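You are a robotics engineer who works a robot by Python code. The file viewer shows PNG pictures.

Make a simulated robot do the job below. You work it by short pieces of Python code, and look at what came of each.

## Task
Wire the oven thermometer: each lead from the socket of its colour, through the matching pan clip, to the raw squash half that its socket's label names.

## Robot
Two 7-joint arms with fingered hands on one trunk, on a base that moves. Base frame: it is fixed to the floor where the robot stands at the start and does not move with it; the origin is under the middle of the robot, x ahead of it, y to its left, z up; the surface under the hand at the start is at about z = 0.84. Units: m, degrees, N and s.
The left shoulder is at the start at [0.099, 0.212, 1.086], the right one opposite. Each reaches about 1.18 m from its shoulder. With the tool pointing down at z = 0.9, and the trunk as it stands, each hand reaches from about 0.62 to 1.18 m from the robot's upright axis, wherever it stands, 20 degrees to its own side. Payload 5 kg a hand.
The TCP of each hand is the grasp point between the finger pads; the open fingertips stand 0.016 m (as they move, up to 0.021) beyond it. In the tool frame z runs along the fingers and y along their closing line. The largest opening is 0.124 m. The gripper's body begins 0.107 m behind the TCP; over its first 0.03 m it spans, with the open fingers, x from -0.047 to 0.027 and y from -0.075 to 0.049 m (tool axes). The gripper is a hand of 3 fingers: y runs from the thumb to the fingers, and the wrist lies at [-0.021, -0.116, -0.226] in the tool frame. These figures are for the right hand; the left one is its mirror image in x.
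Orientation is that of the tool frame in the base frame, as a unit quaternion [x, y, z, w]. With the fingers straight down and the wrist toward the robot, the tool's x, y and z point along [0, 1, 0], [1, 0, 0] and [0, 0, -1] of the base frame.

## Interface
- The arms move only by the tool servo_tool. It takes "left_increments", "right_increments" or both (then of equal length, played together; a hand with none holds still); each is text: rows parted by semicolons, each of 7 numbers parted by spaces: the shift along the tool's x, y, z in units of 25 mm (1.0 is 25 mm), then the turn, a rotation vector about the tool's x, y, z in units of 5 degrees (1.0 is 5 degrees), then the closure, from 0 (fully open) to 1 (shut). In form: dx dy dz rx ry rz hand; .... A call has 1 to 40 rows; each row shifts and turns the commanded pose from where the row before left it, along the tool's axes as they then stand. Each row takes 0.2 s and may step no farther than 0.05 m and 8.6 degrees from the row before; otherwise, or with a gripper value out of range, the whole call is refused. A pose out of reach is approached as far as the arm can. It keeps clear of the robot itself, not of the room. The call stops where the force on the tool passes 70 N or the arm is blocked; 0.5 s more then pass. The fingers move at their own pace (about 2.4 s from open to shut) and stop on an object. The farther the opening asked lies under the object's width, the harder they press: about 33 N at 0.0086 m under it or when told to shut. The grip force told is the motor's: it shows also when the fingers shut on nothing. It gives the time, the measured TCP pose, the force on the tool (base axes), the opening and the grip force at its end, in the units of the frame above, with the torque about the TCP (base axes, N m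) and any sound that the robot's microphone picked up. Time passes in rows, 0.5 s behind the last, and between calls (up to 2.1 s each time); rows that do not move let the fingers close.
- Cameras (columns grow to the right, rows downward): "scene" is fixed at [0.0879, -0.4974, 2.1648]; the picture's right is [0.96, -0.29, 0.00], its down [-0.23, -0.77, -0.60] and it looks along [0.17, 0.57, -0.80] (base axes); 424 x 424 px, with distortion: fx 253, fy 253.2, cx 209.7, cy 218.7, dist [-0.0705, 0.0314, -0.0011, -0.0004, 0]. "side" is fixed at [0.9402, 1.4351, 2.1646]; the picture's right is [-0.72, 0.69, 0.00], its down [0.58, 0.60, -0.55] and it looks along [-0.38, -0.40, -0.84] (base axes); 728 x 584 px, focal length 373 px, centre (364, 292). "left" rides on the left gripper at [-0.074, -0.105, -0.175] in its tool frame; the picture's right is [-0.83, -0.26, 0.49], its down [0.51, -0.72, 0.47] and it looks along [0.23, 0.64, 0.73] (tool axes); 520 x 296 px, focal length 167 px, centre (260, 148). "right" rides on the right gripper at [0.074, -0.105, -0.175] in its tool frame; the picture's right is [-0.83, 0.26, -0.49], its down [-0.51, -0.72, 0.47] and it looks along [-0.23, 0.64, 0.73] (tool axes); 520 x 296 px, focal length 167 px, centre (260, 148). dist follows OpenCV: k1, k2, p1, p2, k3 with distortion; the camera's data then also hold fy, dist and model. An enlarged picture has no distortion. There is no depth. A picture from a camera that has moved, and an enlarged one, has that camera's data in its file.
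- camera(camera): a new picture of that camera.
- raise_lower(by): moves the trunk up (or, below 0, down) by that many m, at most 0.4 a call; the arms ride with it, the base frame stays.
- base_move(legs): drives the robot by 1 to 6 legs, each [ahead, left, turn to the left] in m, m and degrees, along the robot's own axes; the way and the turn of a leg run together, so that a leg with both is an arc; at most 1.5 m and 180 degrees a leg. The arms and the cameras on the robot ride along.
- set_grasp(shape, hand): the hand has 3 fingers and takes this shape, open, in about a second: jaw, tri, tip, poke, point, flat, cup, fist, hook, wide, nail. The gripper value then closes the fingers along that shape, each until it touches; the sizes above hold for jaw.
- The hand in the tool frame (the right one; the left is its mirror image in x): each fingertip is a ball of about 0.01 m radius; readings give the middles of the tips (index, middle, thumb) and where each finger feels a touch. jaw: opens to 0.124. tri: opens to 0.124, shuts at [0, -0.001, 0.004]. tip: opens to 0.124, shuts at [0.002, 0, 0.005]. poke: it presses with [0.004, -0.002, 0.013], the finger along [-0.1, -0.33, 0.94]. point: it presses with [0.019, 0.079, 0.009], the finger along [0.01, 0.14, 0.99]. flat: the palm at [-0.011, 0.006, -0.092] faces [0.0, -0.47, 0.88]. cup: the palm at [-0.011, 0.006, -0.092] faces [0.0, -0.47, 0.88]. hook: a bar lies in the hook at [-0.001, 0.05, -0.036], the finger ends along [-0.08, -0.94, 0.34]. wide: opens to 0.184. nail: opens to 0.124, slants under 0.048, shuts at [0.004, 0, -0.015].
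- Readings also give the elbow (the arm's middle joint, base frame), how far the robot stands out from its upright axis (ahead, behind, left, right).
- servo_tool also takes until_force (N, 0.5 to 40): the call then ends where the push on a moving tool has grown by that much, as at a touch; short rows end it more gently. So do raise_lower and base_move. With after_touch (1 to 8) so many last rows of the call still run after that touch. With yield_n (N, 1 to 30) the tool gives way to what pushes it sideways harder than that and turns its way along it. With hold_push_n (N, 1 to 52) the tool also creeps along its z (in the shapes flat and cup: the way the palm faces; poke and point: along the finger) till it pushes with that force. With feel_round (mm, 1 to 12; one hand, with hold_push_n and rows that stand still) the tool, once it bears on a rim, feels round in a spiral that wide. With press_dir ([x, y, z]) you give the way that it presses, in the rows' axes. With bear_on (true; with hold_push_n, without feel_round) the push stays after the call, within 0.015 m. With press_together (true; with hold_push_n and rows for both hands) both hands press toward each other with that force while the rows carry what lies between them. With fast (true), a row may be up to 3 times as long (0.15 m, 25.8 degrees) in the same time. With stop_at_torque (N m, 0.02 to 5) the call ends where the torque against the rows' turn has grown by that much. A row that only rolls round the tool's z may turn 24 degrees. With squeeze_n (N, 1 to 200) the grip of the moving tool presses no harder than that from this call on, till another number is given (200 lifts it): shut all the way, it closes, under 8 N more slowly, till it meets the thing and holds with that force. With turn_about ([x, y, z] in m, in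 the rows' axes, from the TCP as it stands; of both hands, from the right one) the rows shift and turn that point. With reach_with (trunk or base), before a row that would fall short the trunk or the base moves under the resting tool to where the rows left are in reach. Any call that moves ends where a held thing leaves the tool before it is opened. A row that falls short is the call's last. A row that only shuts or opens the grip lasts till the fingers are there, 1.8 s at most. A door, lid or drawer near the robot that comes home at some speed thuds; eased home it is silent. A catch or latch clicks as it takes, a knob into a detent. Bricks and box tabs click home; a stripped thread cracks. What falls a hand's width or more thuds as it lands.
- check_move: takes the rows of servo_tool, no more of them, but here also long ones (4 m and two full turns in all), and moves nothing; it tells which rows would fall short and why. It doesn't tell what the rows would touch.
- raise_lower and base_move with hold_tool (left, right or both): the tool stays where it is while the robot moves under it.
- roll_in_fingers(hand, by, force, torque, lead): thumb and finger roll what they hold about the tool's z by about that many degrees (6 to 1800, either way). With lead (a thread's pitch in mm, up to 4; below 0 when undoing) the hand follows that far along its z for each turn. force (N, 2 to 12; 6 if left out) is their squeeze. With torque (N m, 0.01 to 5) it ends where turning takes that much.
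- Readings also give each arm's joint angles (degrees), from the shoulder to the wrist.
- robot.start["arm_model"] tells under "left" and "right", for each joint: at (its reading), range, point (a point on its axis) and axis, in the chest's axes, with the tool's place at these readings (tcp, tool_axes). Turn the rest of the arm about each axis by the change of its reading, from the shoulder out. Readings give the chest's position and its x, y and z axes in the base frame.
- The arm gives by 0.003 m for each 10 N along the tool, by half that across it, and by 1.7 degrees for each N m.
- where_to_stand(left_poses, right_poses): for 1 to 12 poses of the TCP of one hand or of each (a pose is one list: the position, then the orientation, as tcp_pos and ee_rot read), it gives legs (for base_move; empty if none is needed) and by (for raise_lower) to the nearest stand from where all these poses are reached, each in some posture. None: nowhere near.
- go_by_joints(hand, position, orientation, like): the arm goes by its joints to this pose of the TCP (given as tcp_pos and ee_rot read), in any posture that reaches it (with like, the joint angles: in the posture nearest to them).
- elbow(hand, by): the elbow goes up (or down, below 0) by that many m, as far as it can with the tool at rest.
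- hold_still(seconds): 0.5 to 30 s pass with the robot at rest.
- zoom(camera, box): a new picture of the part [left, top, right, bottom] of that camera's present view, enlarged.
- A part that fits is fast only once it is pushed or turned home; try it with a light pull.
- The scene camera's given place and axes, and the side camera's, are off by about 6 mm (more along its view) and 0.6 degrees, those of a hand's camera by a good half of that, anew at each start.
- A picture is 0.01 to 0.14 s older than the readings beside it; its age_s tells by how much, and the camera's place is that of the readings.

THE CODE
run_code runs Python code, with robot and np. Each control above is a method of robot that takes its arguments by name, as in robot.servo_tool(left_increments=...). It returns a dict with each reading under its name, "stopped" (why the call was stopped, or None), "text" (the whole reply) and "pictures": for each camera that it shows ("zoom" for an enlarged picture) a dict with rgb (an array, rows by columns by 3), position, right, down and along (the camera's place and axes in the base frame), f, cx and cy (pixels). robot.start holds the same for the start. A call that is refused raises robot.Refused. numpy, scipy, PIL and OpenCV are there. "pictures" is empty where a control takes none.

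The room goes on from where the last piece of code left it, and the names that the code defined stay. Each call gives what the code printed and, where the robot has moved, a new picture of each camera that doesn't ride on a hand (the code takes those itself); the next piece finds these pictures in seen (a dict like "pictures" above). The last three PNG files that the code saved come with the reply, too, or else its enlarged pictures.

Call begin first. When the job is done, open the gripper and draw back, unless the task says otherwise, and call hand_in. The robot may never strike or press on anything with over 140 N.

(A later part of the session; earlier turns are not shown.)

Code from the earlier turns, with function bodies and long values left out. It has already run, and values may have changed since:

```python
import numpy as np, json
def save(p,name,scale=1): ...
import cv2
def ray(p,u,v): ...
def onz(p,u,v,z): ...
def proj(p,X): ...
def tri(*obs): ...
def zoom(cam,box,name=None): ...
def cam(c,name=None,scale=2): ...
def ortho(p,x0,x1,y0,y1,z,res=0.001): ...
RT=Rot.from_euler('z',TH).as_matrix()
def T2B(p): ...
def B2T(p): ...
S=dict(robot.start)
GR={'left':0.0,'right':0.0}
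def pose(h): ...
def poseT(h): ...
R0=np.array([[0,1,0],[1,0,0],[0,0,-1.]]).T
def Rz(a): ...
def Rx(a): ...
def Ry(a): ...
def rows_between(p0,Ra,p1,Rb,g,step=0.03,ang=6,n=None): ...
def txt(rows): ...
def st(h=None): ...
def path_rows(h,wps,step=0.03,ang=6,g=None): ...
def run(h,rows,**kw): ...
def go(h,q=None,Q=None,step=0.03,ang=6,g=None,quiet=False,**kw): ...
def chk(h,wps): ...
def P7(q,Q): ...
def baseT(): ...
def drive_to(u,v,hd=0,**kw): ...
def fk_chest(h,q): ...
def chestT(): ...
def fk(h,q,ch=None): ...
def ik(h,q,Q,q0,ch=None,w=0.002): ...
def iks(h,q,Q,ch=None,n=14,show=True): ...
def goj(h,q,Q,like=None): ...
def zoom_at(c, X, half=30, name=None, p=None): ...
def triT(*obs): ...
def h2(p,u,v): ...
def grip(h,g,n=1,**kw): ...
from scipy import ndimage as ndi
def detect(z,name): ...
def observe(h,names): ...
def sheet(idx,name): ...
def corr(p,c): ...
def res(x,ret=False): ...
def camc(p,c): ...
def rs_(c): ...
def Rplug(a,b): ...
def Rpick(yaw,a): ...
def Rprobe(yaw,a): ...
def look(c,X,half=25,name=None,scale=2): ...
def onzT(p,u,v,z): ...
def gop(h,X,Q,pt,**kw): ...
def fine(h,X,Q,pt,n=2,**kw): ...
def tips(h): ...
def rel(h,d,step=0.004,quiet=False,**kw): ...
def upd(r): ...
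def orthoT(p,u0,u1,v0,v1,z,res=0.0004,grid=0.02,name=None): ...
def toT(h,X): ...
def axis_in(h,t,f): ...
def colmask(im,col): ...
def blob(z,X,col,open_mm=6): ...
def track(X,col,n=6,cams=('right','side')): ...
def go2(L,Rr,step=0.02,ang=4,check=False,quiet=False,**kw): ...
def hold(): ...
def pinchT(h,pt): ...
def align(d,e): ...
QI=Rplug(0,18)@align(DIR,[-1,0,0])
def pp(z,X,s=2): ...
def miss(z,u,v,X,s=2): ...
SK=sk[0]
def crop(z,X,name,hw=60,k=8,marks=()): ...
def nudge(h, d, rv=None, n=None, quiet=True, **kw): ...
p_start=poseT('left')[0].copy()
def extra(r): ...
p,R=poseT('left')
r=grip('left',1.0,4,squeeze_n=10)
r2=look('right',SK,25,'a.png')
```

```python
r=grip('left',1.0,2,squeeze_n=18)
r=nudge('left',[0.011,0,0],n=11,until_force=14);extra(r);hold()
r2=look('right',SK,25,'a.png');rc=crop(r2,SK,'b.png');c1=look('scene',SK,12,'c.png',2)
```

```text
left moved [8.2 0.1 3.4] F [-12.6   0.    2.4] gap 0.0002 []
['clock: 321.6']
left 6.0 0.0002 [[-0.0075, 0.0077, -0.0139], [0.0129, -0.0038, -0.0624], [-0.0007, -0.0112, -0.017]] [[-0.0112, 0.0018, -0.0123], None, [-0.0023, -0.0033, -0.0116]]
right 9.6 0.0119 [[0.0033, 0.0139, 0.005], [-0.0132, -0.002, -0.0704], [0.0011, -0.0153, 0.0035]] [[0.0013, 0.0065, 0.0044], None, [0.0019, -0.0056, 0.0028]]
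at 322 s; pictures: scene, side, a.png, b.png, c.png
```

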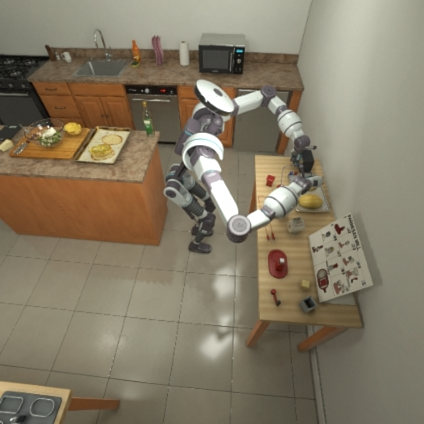

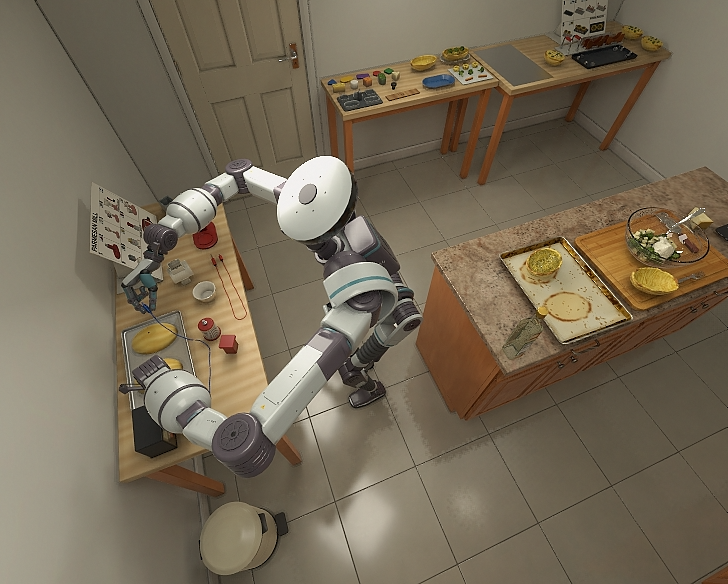

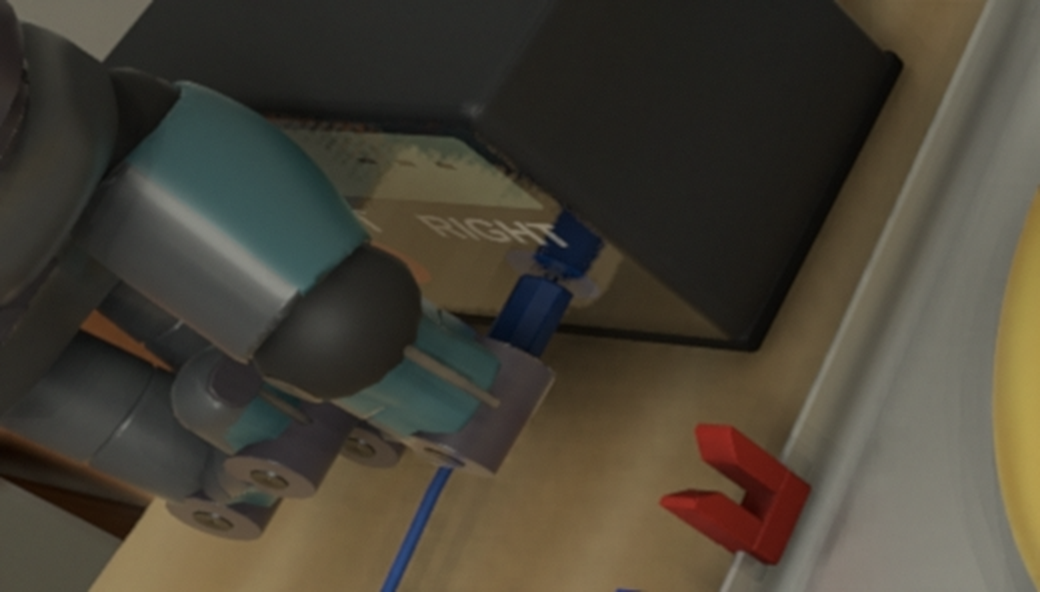

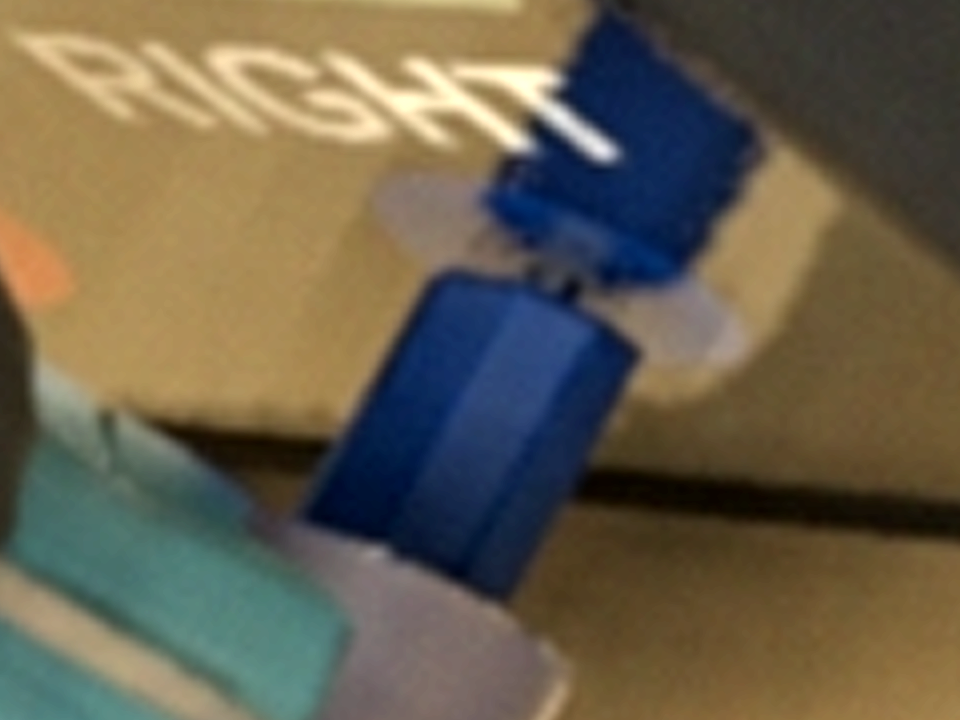

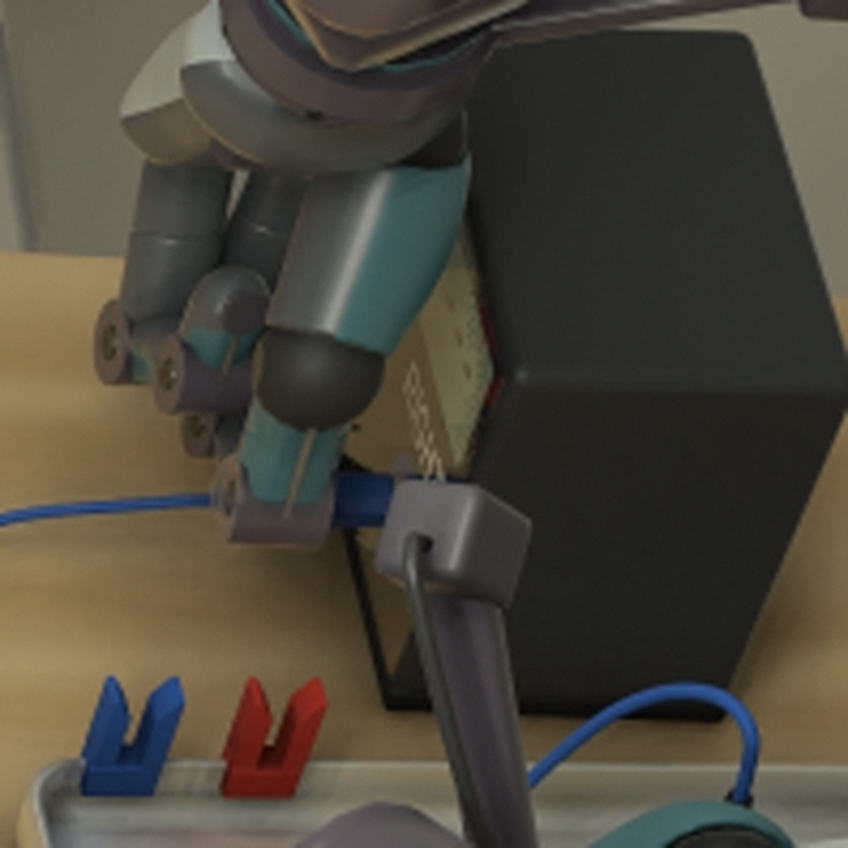

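```python
r=nudge('left',[-0.003,0,0],n=3);upd(robot.hold_still(seconds=1));print(B2T(S['left_force']),S['left_torque'])
r=grip('left',0.86,3)
r=nudge('left',[-0.05,0,0.004],n=10);upd(robot.hold_still(seconds=0.5))
r2=look('right',SK,25,'a.png');l3=look('left',SK+[-0.01,0,0],25,'b.png');l4=look('left',SK+[0.0,0.02,0.02],70,'c.png')
```

```text
left moved [-0.3 -0.  -0.1] F [-5.8 -0.   3.2] gap 0.0002 []
[-5.5373  0.3136  3.4   ] [0.0, -0.05, 0.06]
left moved [-49.6  -1.1   1.1] F [-0.7  1.   0.2] gap 0.0176 []
at 329 s; pictures: scene, side, a.png, b.png, c.png
```

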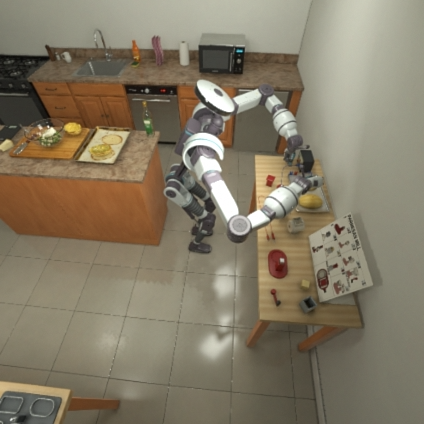

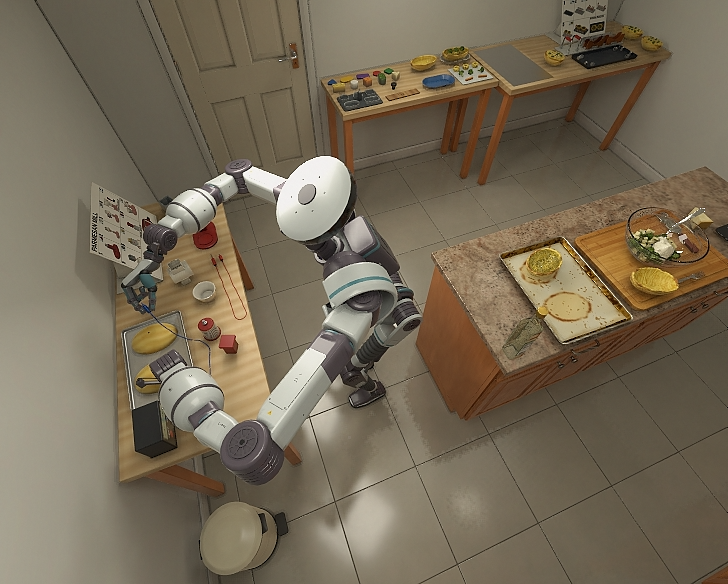

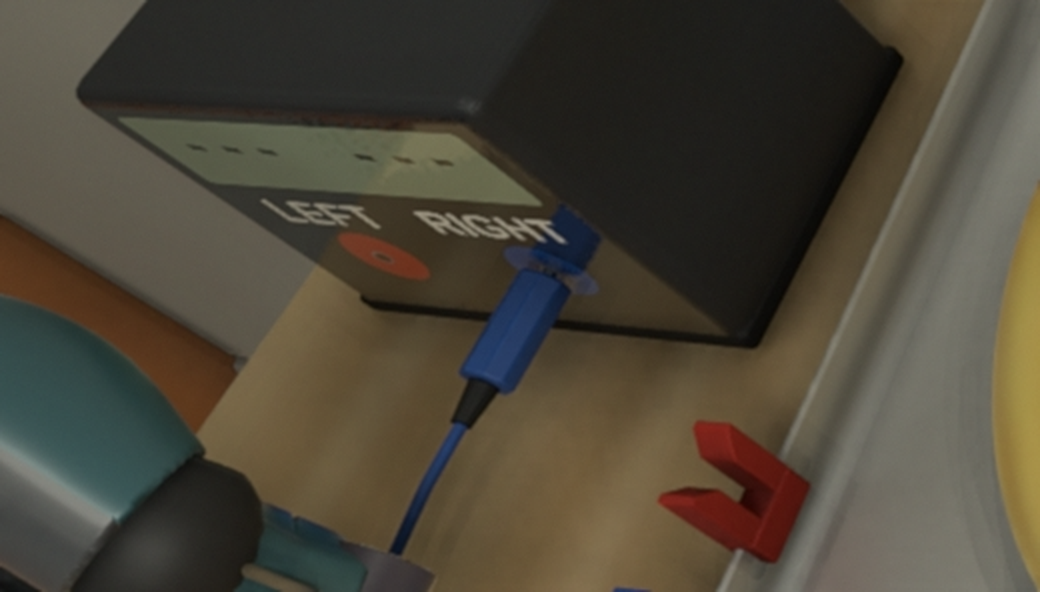

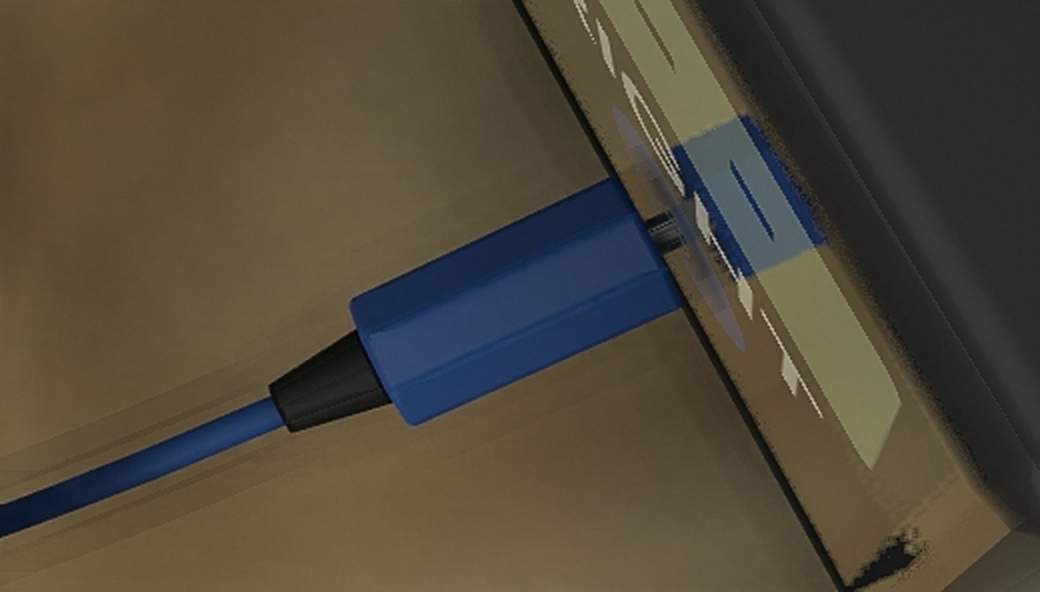

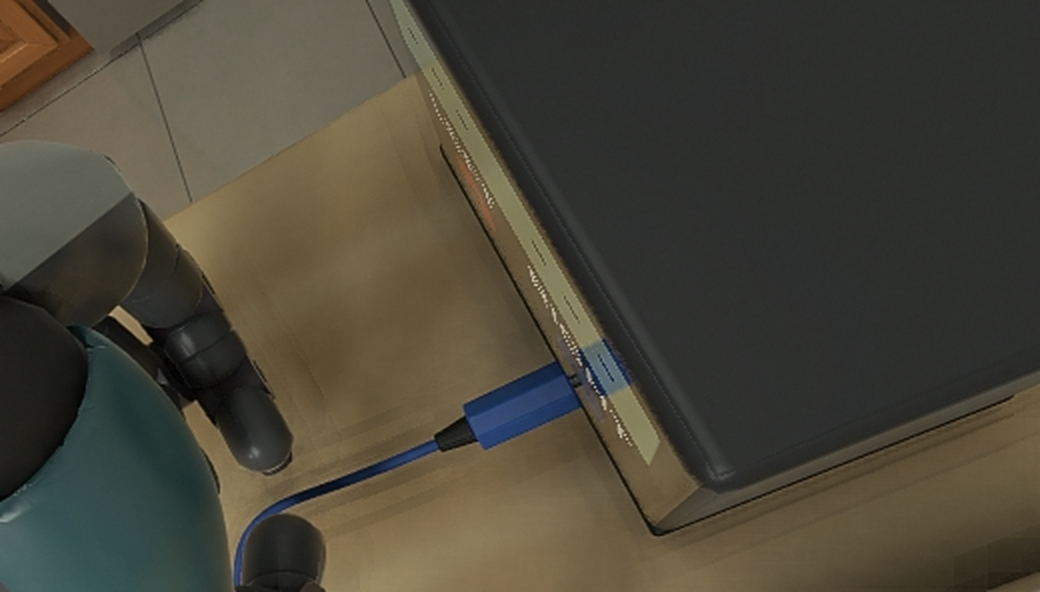

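```python
e=triT(h2(l3,278,408),h2(r2,462,423));so=triT(h2(l3,678,228),h2(r2,551,271));print(e,so,(so[0]-e[0])/np.linalg.norm(so[0]-e[0]),np.linalg.norm(so[0]-e[0]))
a=onzT(l4,441,148,0.842);b=onzT(l4,652,533,0.842);print(a,b,np.degrees(np.arctan2(b[0]-a[0],a[1]-b[1])))
print(toT('left',e[0]),toT('left',so[0]),S['left_fingertips']);st('left')
```

```text
(array([0.7853, 1.1196, 0.876 ]), [0.0017, 0.0017]) (array([0.8244, 1.1209, 0.8763]), [0.0011, 0.0011]) [0.9994 0.0328 0.0082] 0.03903043414914953
[0.8196 1.2242 0.842 ] [0.8244 1.0817 0.842 ] 1.9293734918567642
[-0.0529 -0.005  -0.0096] [-0.0918 -0.008  -0.009 ] [[-0.0048, 0.0194, -0.0142], [0.0121, -0.0039, -0.0575], [-0.0033, -0.0199, -0.0165]]
left T [0.7325 1.1156 0.8653] x [-0.994 -0.111 -0.   ] z [ 0.033 -0.297 -0.954] F [ 0.4 -0.2 -0.6] gap 0.0176 gf 0.0 J [124.3, 42.6, -111.0, 107.5, -97.2, 91.1, -17.9] elb [0.5  1.44 1.25]
at 329 s; pictures: none, as the robot has not moved
```

```python
PR=np.array([-0.004,-0.0008,-0.015]);du=np.array([0.9994,0.034,0])
def F(h,t=0.5):
    upd(robot.hold_still(seconds=t));return B2T(S[h+'_force'])
F0=F('left',1.0);print(F0)
gop('left',[0.775,1.1187,0.8755],QI,PR,step=0.008);upd(robot.hold_still(seconds=0.5))
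gop('left',[0.7855,1.119,0.8755],QI,PR,step=0.004)
r=grip('left',1.0,4,squeeze_n=14);print(F('left')-F0,pinchT('left',PR),S['left_touch'],S['left_grasp_force'])
def still_nudge(h,d):
    p,R=poseT(h);r=run(h,rows_between(p,R,p+np.array(d),R,GR[h],n=1)+[[0]*6+[GR[h]]]*3);
    ex=[l for l in r['text'].split('\n') if 'sound' in l or 'click' in l]
    if ex: print(ex)
    return B2T(S[h+'_force'])
f=F('left')-F0
for i in range(12):
    lat=f-du*(f@du);push=-f@du
    d=np.clip(lat*0.00025,-0.0007,0.0007)+du*np.clip((9.5-push)*0.0003,-0.001,0.001)
    f=still_nudge('left',d)-F0;print(i,f.round(1),pinchT('left',PR))
r2=look('right',SK,25,'a.png');rc=crop(r2,SK,'b.png')
```

```text
[-0.957  -0.8271  0.1   ]
left T [0.7721 1.1157 0.8609] x [-0.994 -0.111  0.007] z [ 0.028 -0.307 -0.951] F [-0.5  0.2  0.6] gap 0.0176 gf 0.0 J [124.1, 40.1, -111.1, 100.8, -96.1, 89.7, -22.2] elb [0.52 1.42 1.25]
left T [0.7823 1.1145 0.8615] x [-0.994 -0.112  0.004] z [ 0.03  -0.308 -0.951] F [ 0.3 -0.8 -0.9] gap 0.0176 gf 0.0 J [123.9, 39.3, -110.9, 99.1, -96.0, 89.7, -23.3] elb [0.52 1.41 1.24]
[1.6967 1.132  0.4   ] [0.7846 1.1185 0.8763] [[-0.0082, 0.0017, -0.0144], None, [-0.0053, -0.0052, -0.0167]] 6.4
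0 [-1.7  1.2  0.5] [0.785  1.1187 0.8764]
1 [-2.6  1.5 -0.5] [0.7851 1.1185 0.8769]
2 [-4.4  0.8 -0.5] [0.7853 1.1187 0.8767]
3 [-6.1  0.7 -0.1] [0.7877 1.1199 0.8765]
4 [-8.8  0.8  0.4] [0.7871 1.1197 0.8741]
5 [-9.1  1.  -0.3] [0.7871 1.1197 0.8741]
6 [-9.2 -0.9 -0.2] [0.7875 1.1201 0.8745]
7 [-9.7 -0.4 -0.3] [0.7875 1.1202 0.8745]
8 [-8.1 -2.4  0.6] [0.7874 1.1203 0.8743]
9 [-8.4 -1.1  0.8] [0.7886 1.1199 0.8759]
10 [-8.2 -0.3  0.2] [0.7886 1.1199 0.8759]
11 [-7.3  0.6 -0.1] [0.7889 1.1197 0.8758]
at 347 s; pictures: scene, side, a.png, b.png
```

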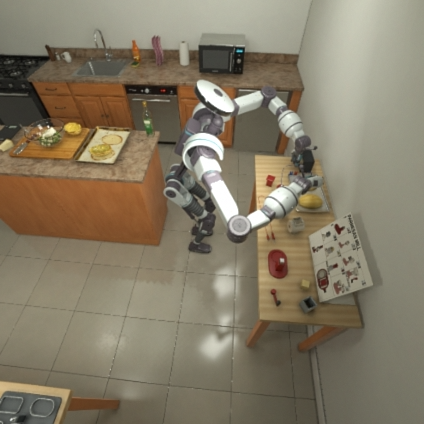

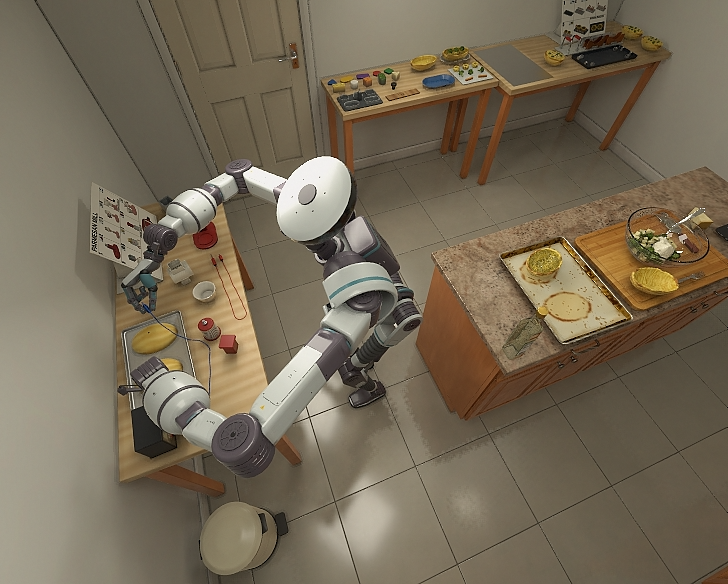

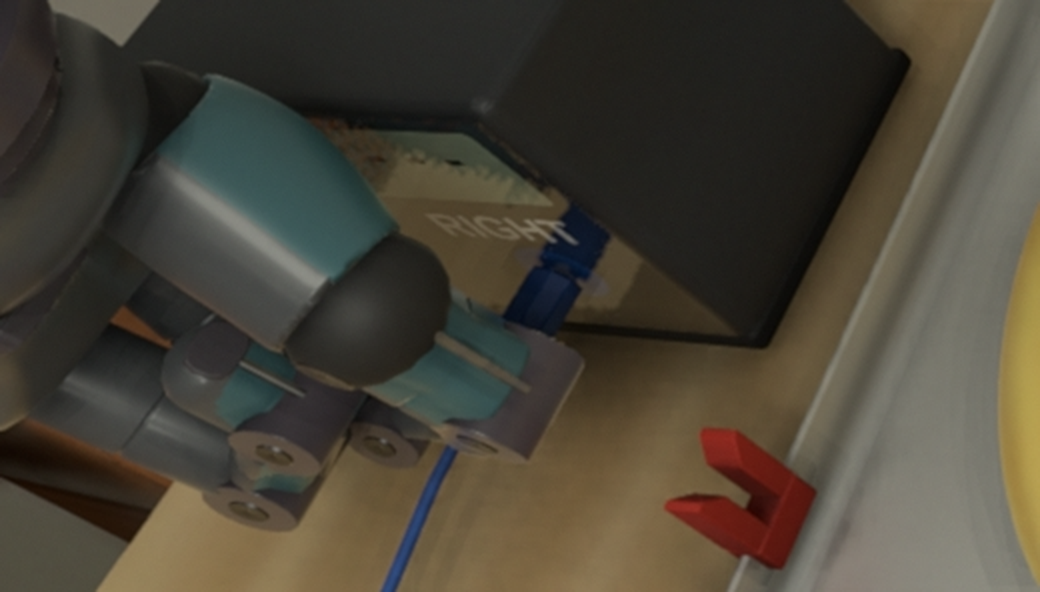

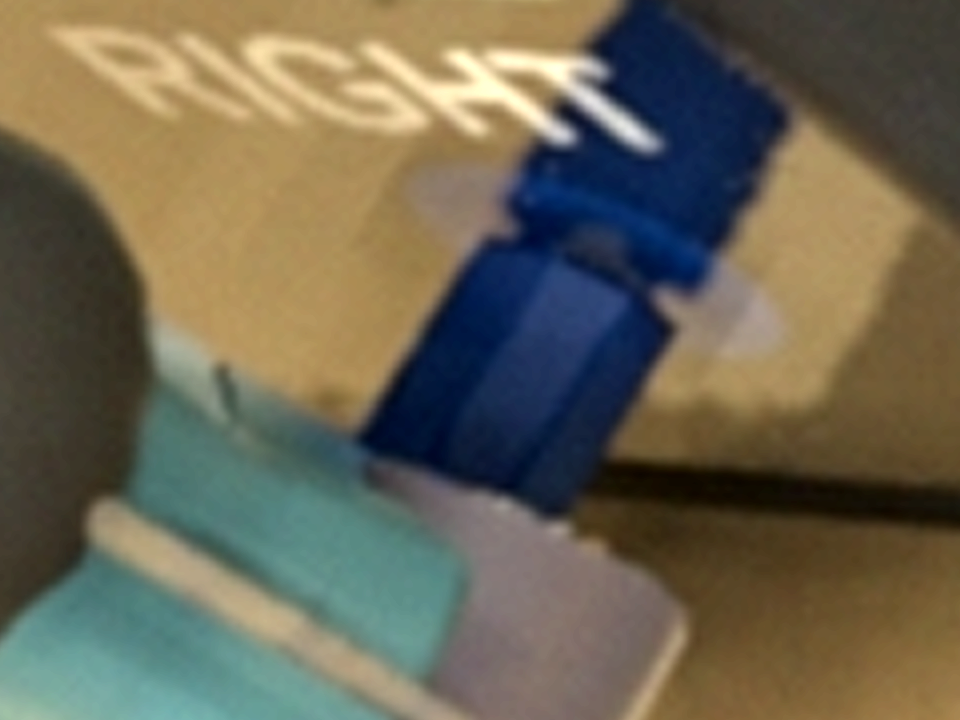

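```python
def push_in(n,target,F0,du,h='left',pt=PR):
    f=F(h)-F0
    for i in range(n):
        lat=f-du*(f@du);push=-f@du
        d=np.clip(lat*0.0002,-0.0006,0.0006)+du*np.clip((target-push)*0.0003,-0.001,0.001)
        f=still_nudge(h,d)-F0;print(i,f.round(1),pinchT(h,pt))
push_in(8,9.5,F0,du)
r2=look('right',SK,25,'a.png');rc=crop(r2,SK,'b.png');hold()
```

```text
0 [-7.8  0.7  0.3] [0.7891 1.1196 0.8757]
1 [-7.3  0.1 -0.8] [0.7892 1.119  0.8739]
2 [-6.6  0.6 -0.2] [0.7909 1.1192 0.8766]
3 [-7.6 -0.4 -0.5] [0.7904 1.1195 0.8751]
4 [-7.8 -0.6 -0.9] [0.7922 1.1185 0.8769]
5 [-6.8  0.3 -0.3] [0.7928 1.1183 0.8768]
6 [-6.8 -0.5  0. ] [0.7934 1.119  0.8764]
7 [-6.1 -0.1  0.8] [0.7939 1.1188 0.8764]
left 13.5 0.0 [[-0.0069, 0.0082, -0.0146], [0.012, -0.0027, -0.0713], [-0.0013, -0.0116, -0.017]] [[-0.0086, 0.0028, -0.0151], None, [-0.0038, -0.0053, -0.0153]]
right 9.9 0.0122 [[0.0032, 0.0148, 0.0036], [-0.0132, -0.002, -0.0704], [0.0005, -0.0158, 0.0025]] [[0.0014, 0.0064, 0.004], None, [0.0008, -0.0061, 0.0036]]
at 355 s; pictures: scene, side, a.png, b.png
```

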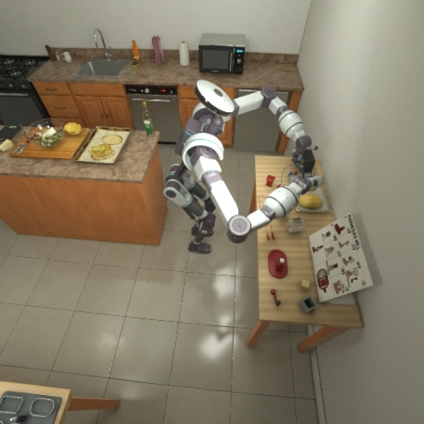

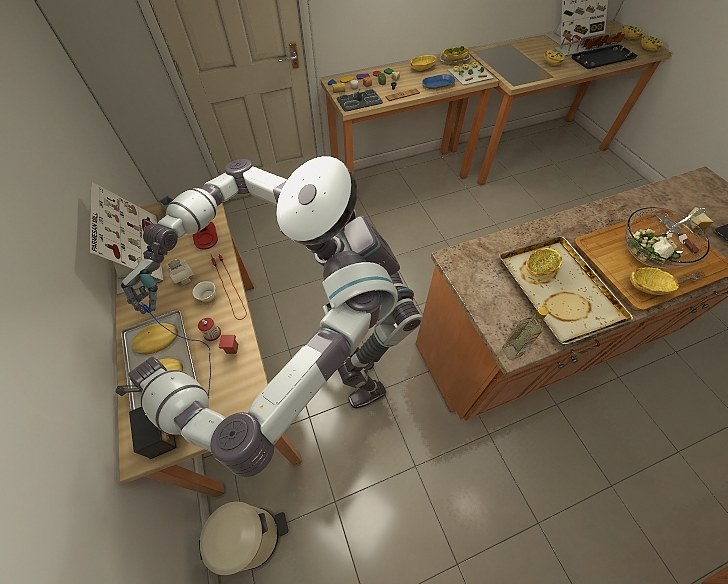

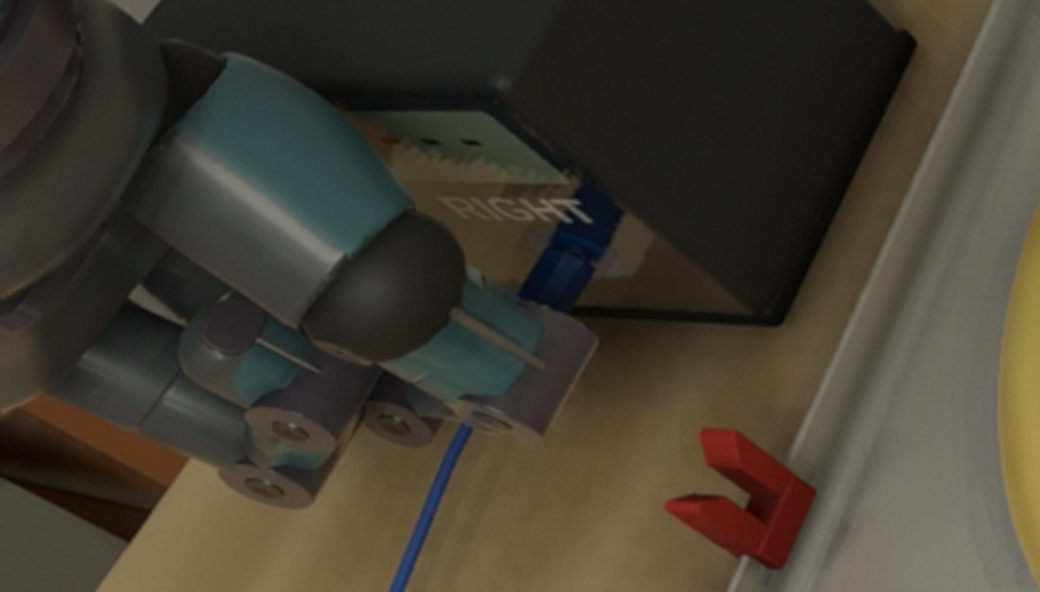

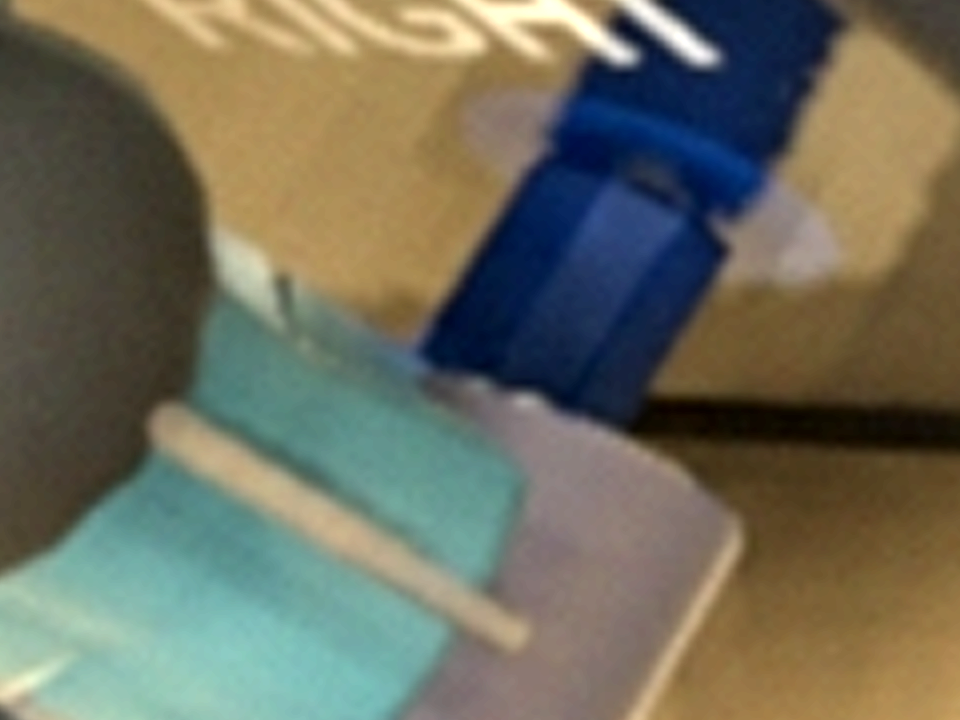

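```python
r=nudge('left',[-0.002,0,0],n=2)
r=grip('left',0.8,3)
p,R=poseT('left')
r=nudge('left',-R[:,2]*0.03+[-0.01,0,0],n=6)
go('left',[0.70,1.13,1.02],Rplug(0,25),step=0.015)
upd(robot.hold_still(seconds=0.5))
l1=look('left',[0.74,1.04,0.87],110,'a.png');orthoT(l1,0.55,0.92,0.85,1.25,0.868,res=0.0005,name='b.png');r1=look('right',[0.74,1.0,0.87],70,'c.png')
```

```text
left moved [-0.3  0.3 -0.3] F [-4.6 -2.8  0.5] gap 0.0 []
left moved [-10.4  10.5  27.5] F [-0.2 -1.   0. ] gap 0.0256 []
left T [0.6999 1.1303 1.0195] x [-1.    -0.004 -0.005] z [ 0.006 -0.421 -0.907] F [ 0.3  0.1 -1.2] gap 0.0256 gf 0.0 J [134.5, 52.0, -103.6, 115.4, -87.3, 95.8, -27.5] elb [0.44 1.49 1.3 ]
at 363 s; pictures: scene, side, a.png, b.png, c.png
```

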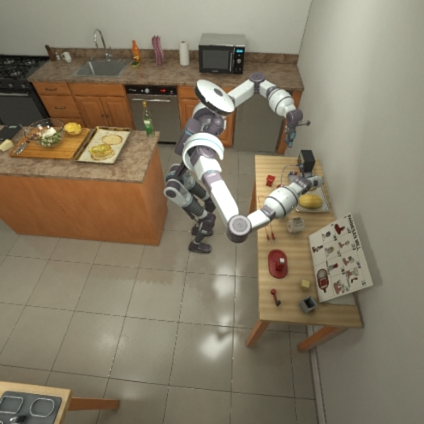

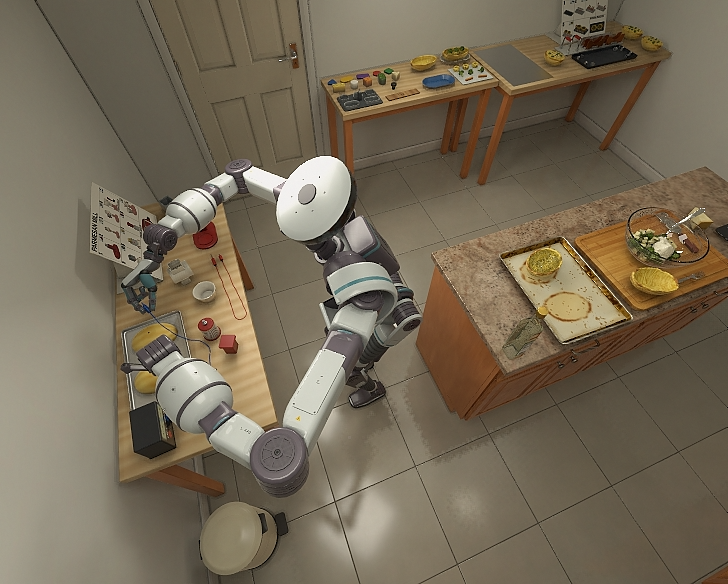

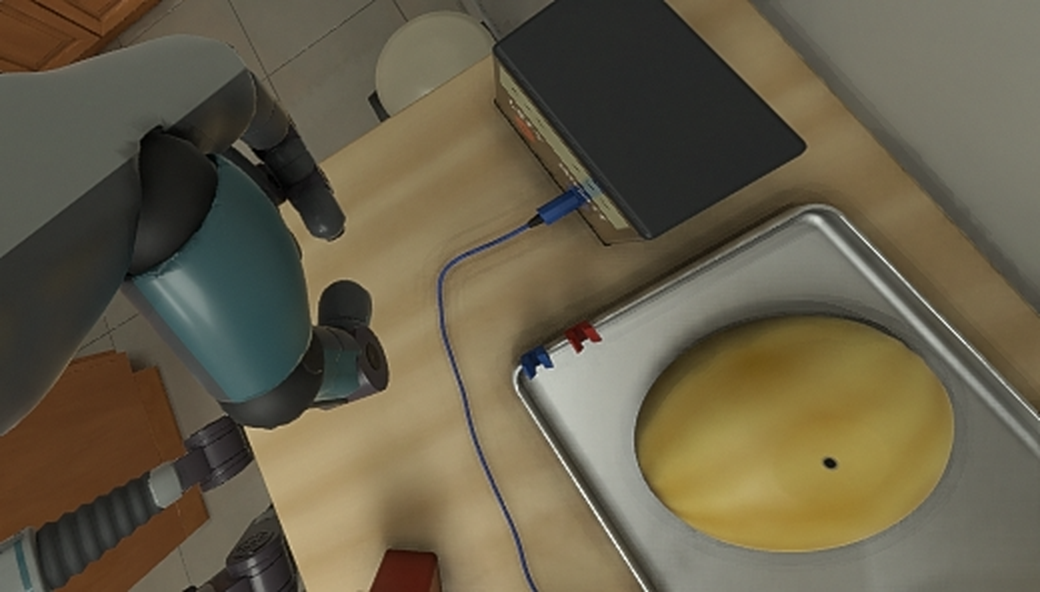

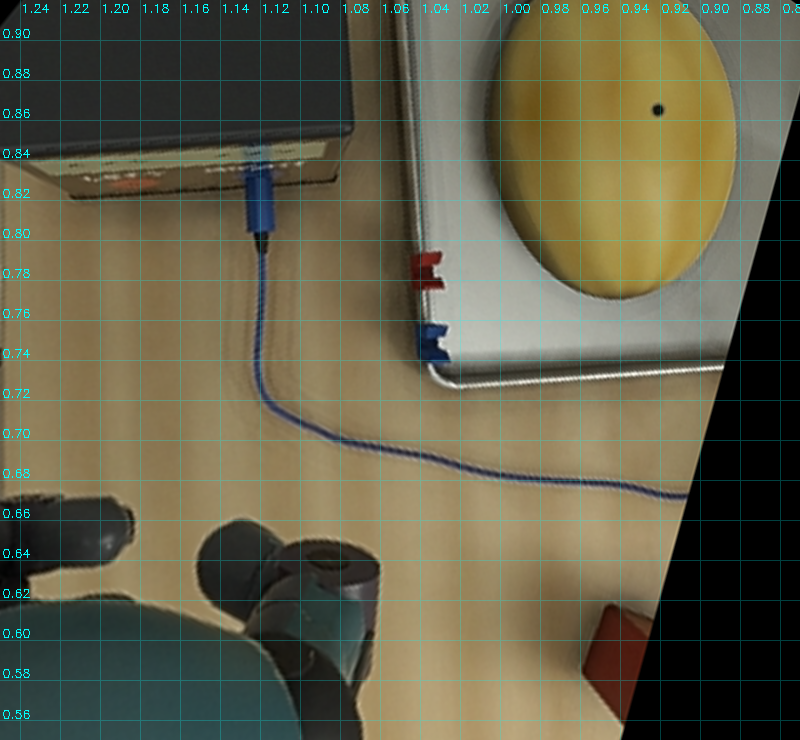

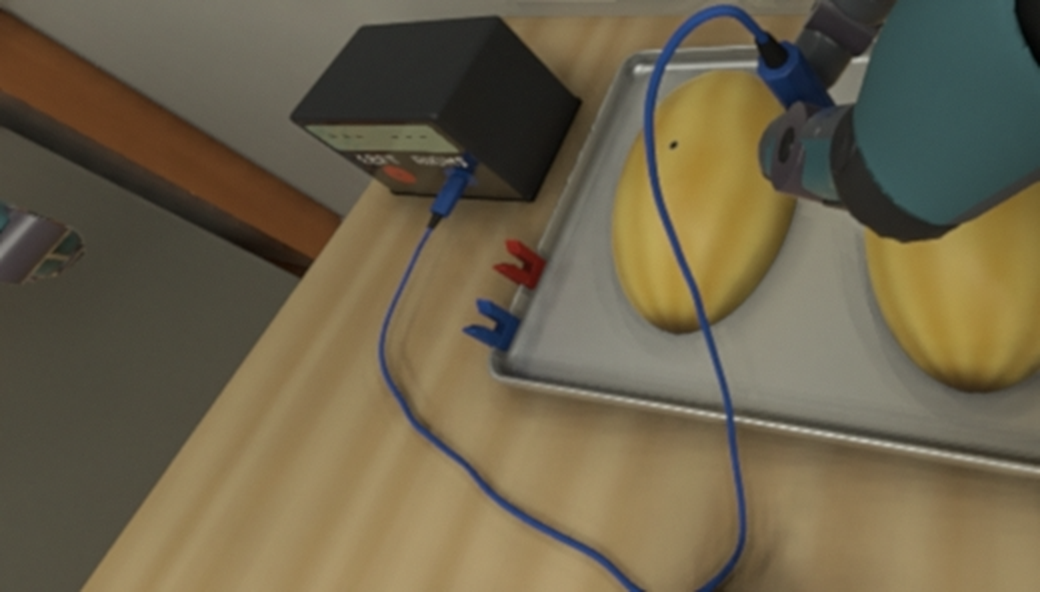

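```python
CB=np.array([0.749,1.036,0.872]);CR=np.array([0.784,1.039,0.872])
Rg=R0@Ry(12)
print(chk('right',[([0.78,0.79,1.20],Rg)]))
go('right',[0.78,0.79,1.19],Rg,step=0.012,ang=3)
upd(robot.hold_still(seconds=1));hold()
l1=look('left',CB+[0,0,0.03],80,'a.png');r1=look('right',CB+[0,-0.03,0.05],70,'b.png');c1=look('scene',CB+[0,-0.05,0.1],40,'c.png',2)
```

```text
every row is in reach
right fingertips at the last pose, as now bent (base frame): [[1.037, 0.431, 1.196], [1.01, 0.408, 1.266], [1.01, 0.439, 1.197]]
right T [0.7808 0.7899 1.1901] x [-0.003  0.977  0.212] z [-0.002  0.212 -0.977] F [-0.4 -0.6 -0.7] gap 0.012 gf 10.0 J [119.0, 49.9, -66.5, 112.5, 71.9, -84.5, 63.9] elb [0.45 0.37 1.24]
left 0.0 0.0256 [[-0.0039, 0.0228, -0.0148], [0.012, -0.0047, -0.0563], [-0.0028, -0.0228, -0.0164]] None
right 10.3 0.012 [[0.0032, 0.0148, 0.0036], [-0.0132, -0.002, -0.0704], [-0.0006, -0.0143, 0.0024]] [[0.0019, 0.0078, 0.0041], None, [0.0011, -0.0057, 0.0037]]
at 367 s; pictures: scene, side, a.png, b.png, c.png
```

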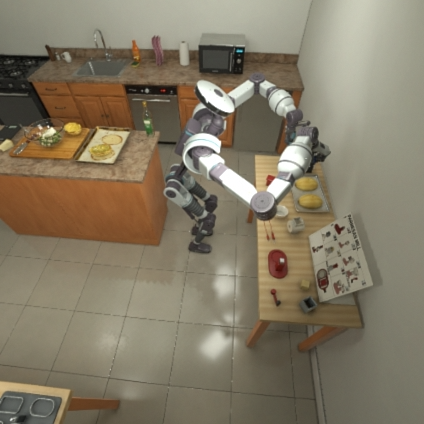

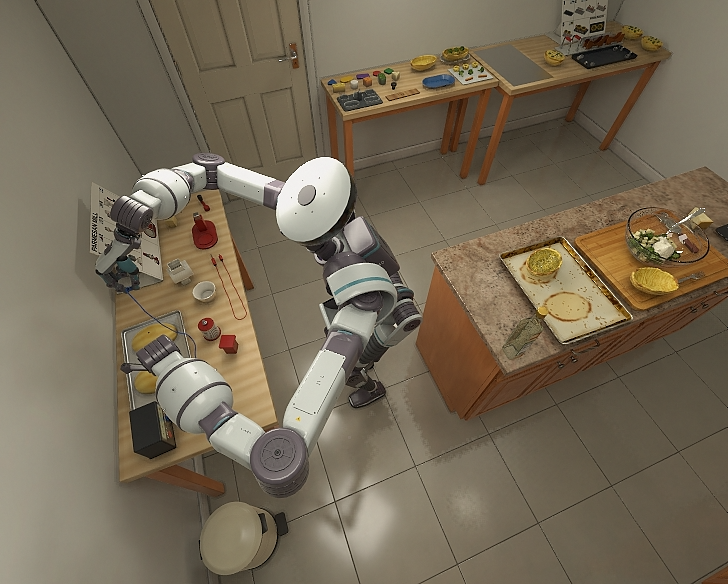

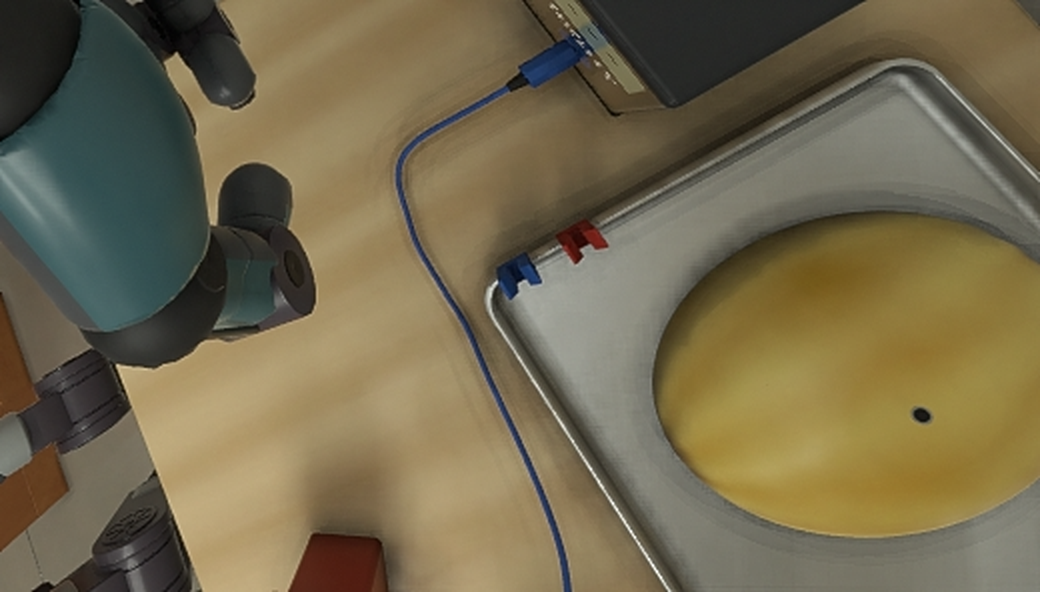

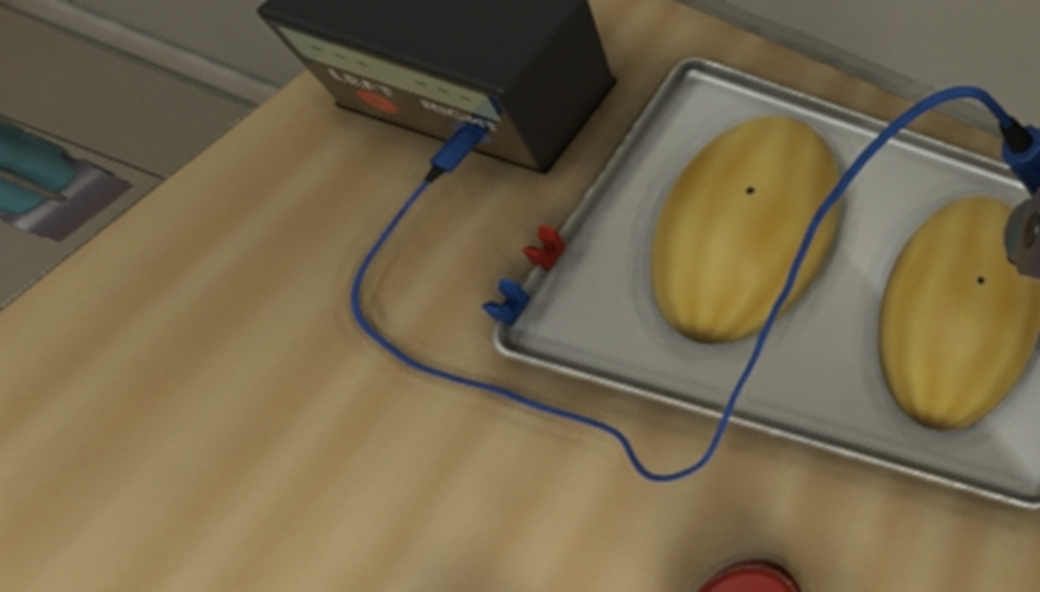

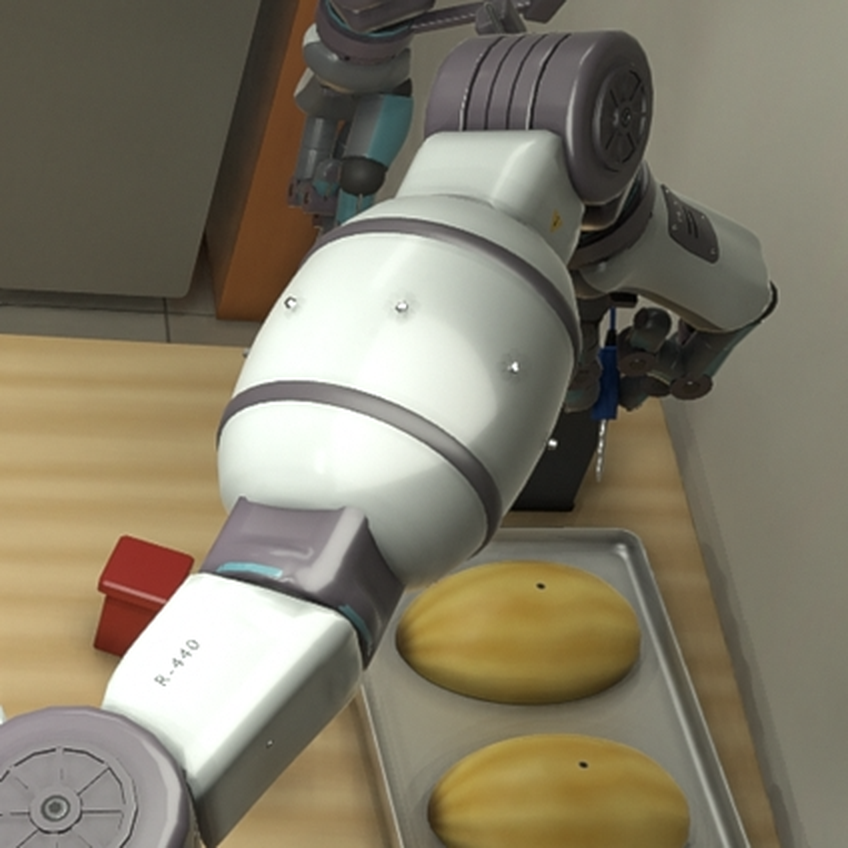

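```python
from scipy.spatial import cKDTree
def cab_pts(z,col,Xref,excl=()):
    im=np.asarray(z['rgb']).astype(float)
    if col=='b': m=(im[...,2]>1.12*im[...,0])&(im[...,2]>1.1*im[...,1])&(im[...,2]>35)
    else: m=(im[...,0]>1.9*im[...,1])&(im[...,0]>1.9*im[...,2])&(im[...,0]>45)
    s=z['f']/np.linalg.norm(T2B(Xref)-z['position'])/1000
    k=max(5,int(7*s))|1
    thick=cv2.morphologyEx(m.astype('uint8'),cv2.MORPH_OPEN,cv2.getStructuringElement(cv2.MORPH_ELLIPSE,(k,k)))
    m=m&~ndi.binary_dilation(thick,iterations=max(1,int(2*s)))
    dt=ndi.gaussian_filter(m.astype(float),max(0.8,1.3*s))
    mx=ndi.maximum_filter(dt,3);sk=m&(dt>0.8*mx)
    ys,xs=np.nonzero(sk);return np.c_[xs,ys].astype(float),s
def projv(z,P):
    Q=P@RT.T-z['position'];d=Q@z['along']
    return np.c_[z['cx']+z['f']*(Q@z['right'])/d,z['cy']+z['f']*(Q@z['down'])/d],d
def trace(zs,col,vs,ur=(0.62,0.88),zr=(0.838,1.05),Xref=None):
    Xref=CB if Xref is None else Xref
    T=[cKDTree(cab_pts(z,col,Xref)[0]) for z in zs];out=[]
    U,Z=np.meshgrid(np.arange(*ur,0.001),np.arange(*zr,0.001))
    for v in vs:
        P=np.c_[U.ravel(),np.full(U.size,v),Z.ravel()];c=np.zeros(len(P))
        for z,t in zip(zs,T):
            uv,d=projv(z,P);c+=(t.query(uv)[0]*d/z['f']*1000)**2
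        c=ndi.gaussian_filter(c.reshape(U.shape),1.5).ravel()
        i=np.argmin(c);out.append((P[i],np.sqrt(c[i])));print('v %.3f u %.3f z %.3f err %.1f'%(v,P[i][0],P[i][2],np.sqrt(c[i])))
    return out
go('right',[0.83,0.80,1.29],Rg,step=0.008,ang=3)
upd(robot.hold_still(seconds=1));hold()
l1=look('left',CB+[0,0,0.03],80,'a.png');r1=look('right',CB+[0,-0.02,0.04],50,'b.png')
_=trace([l1,r1],'b',[1.10,1.08,1.06,1.036,1.015,0.99,0.96])
```

```text
right T [0.8306 0.7998 1.2899] x [0.003 0.979 0.205] z [-0.002  0.205 -0.979] F [-0.1  0.3  0.3] gap 0.0107 gf 10.8 J [128.0, 42.1, -65.9, 98.1, 76.1, -89.2, 57.6] elb [0.49 0.42 1.29]
left 0.0 0.0256 [[-0.0039, 0.0228, -0.0148], [0.012, -0.0047, -0.0563], [-0.0028, -0.0228, -0.0164]] None
right 10.3 0.0133 [[0.0038, 0.0146, 0.0055], [-0.0132, -0.002, -0.0704], [-0.0001, -0.0147, 0.0024]] [[0.0025, 0.008, 0.0038], None, [0.0016, -0.0059, 0.0033]]
v 1.100 u 0.746 z 0.851 err 2.1
v 1.080 u 0.734 z 0.860 err 3.1
v 1.060 u 0.742 z 0.945 err 2.2
v 1.036 u 0.763 z 1.042 err 1.3
v 1.015 u 0.757 z 0.838 err 9.1
v 0.990 u 0.755 z 0.907 err 1.5
v 0.960 u 0.765 z 0.955 err 1.3
at 373 s; pictures: scene, side, a.png, b.png
```

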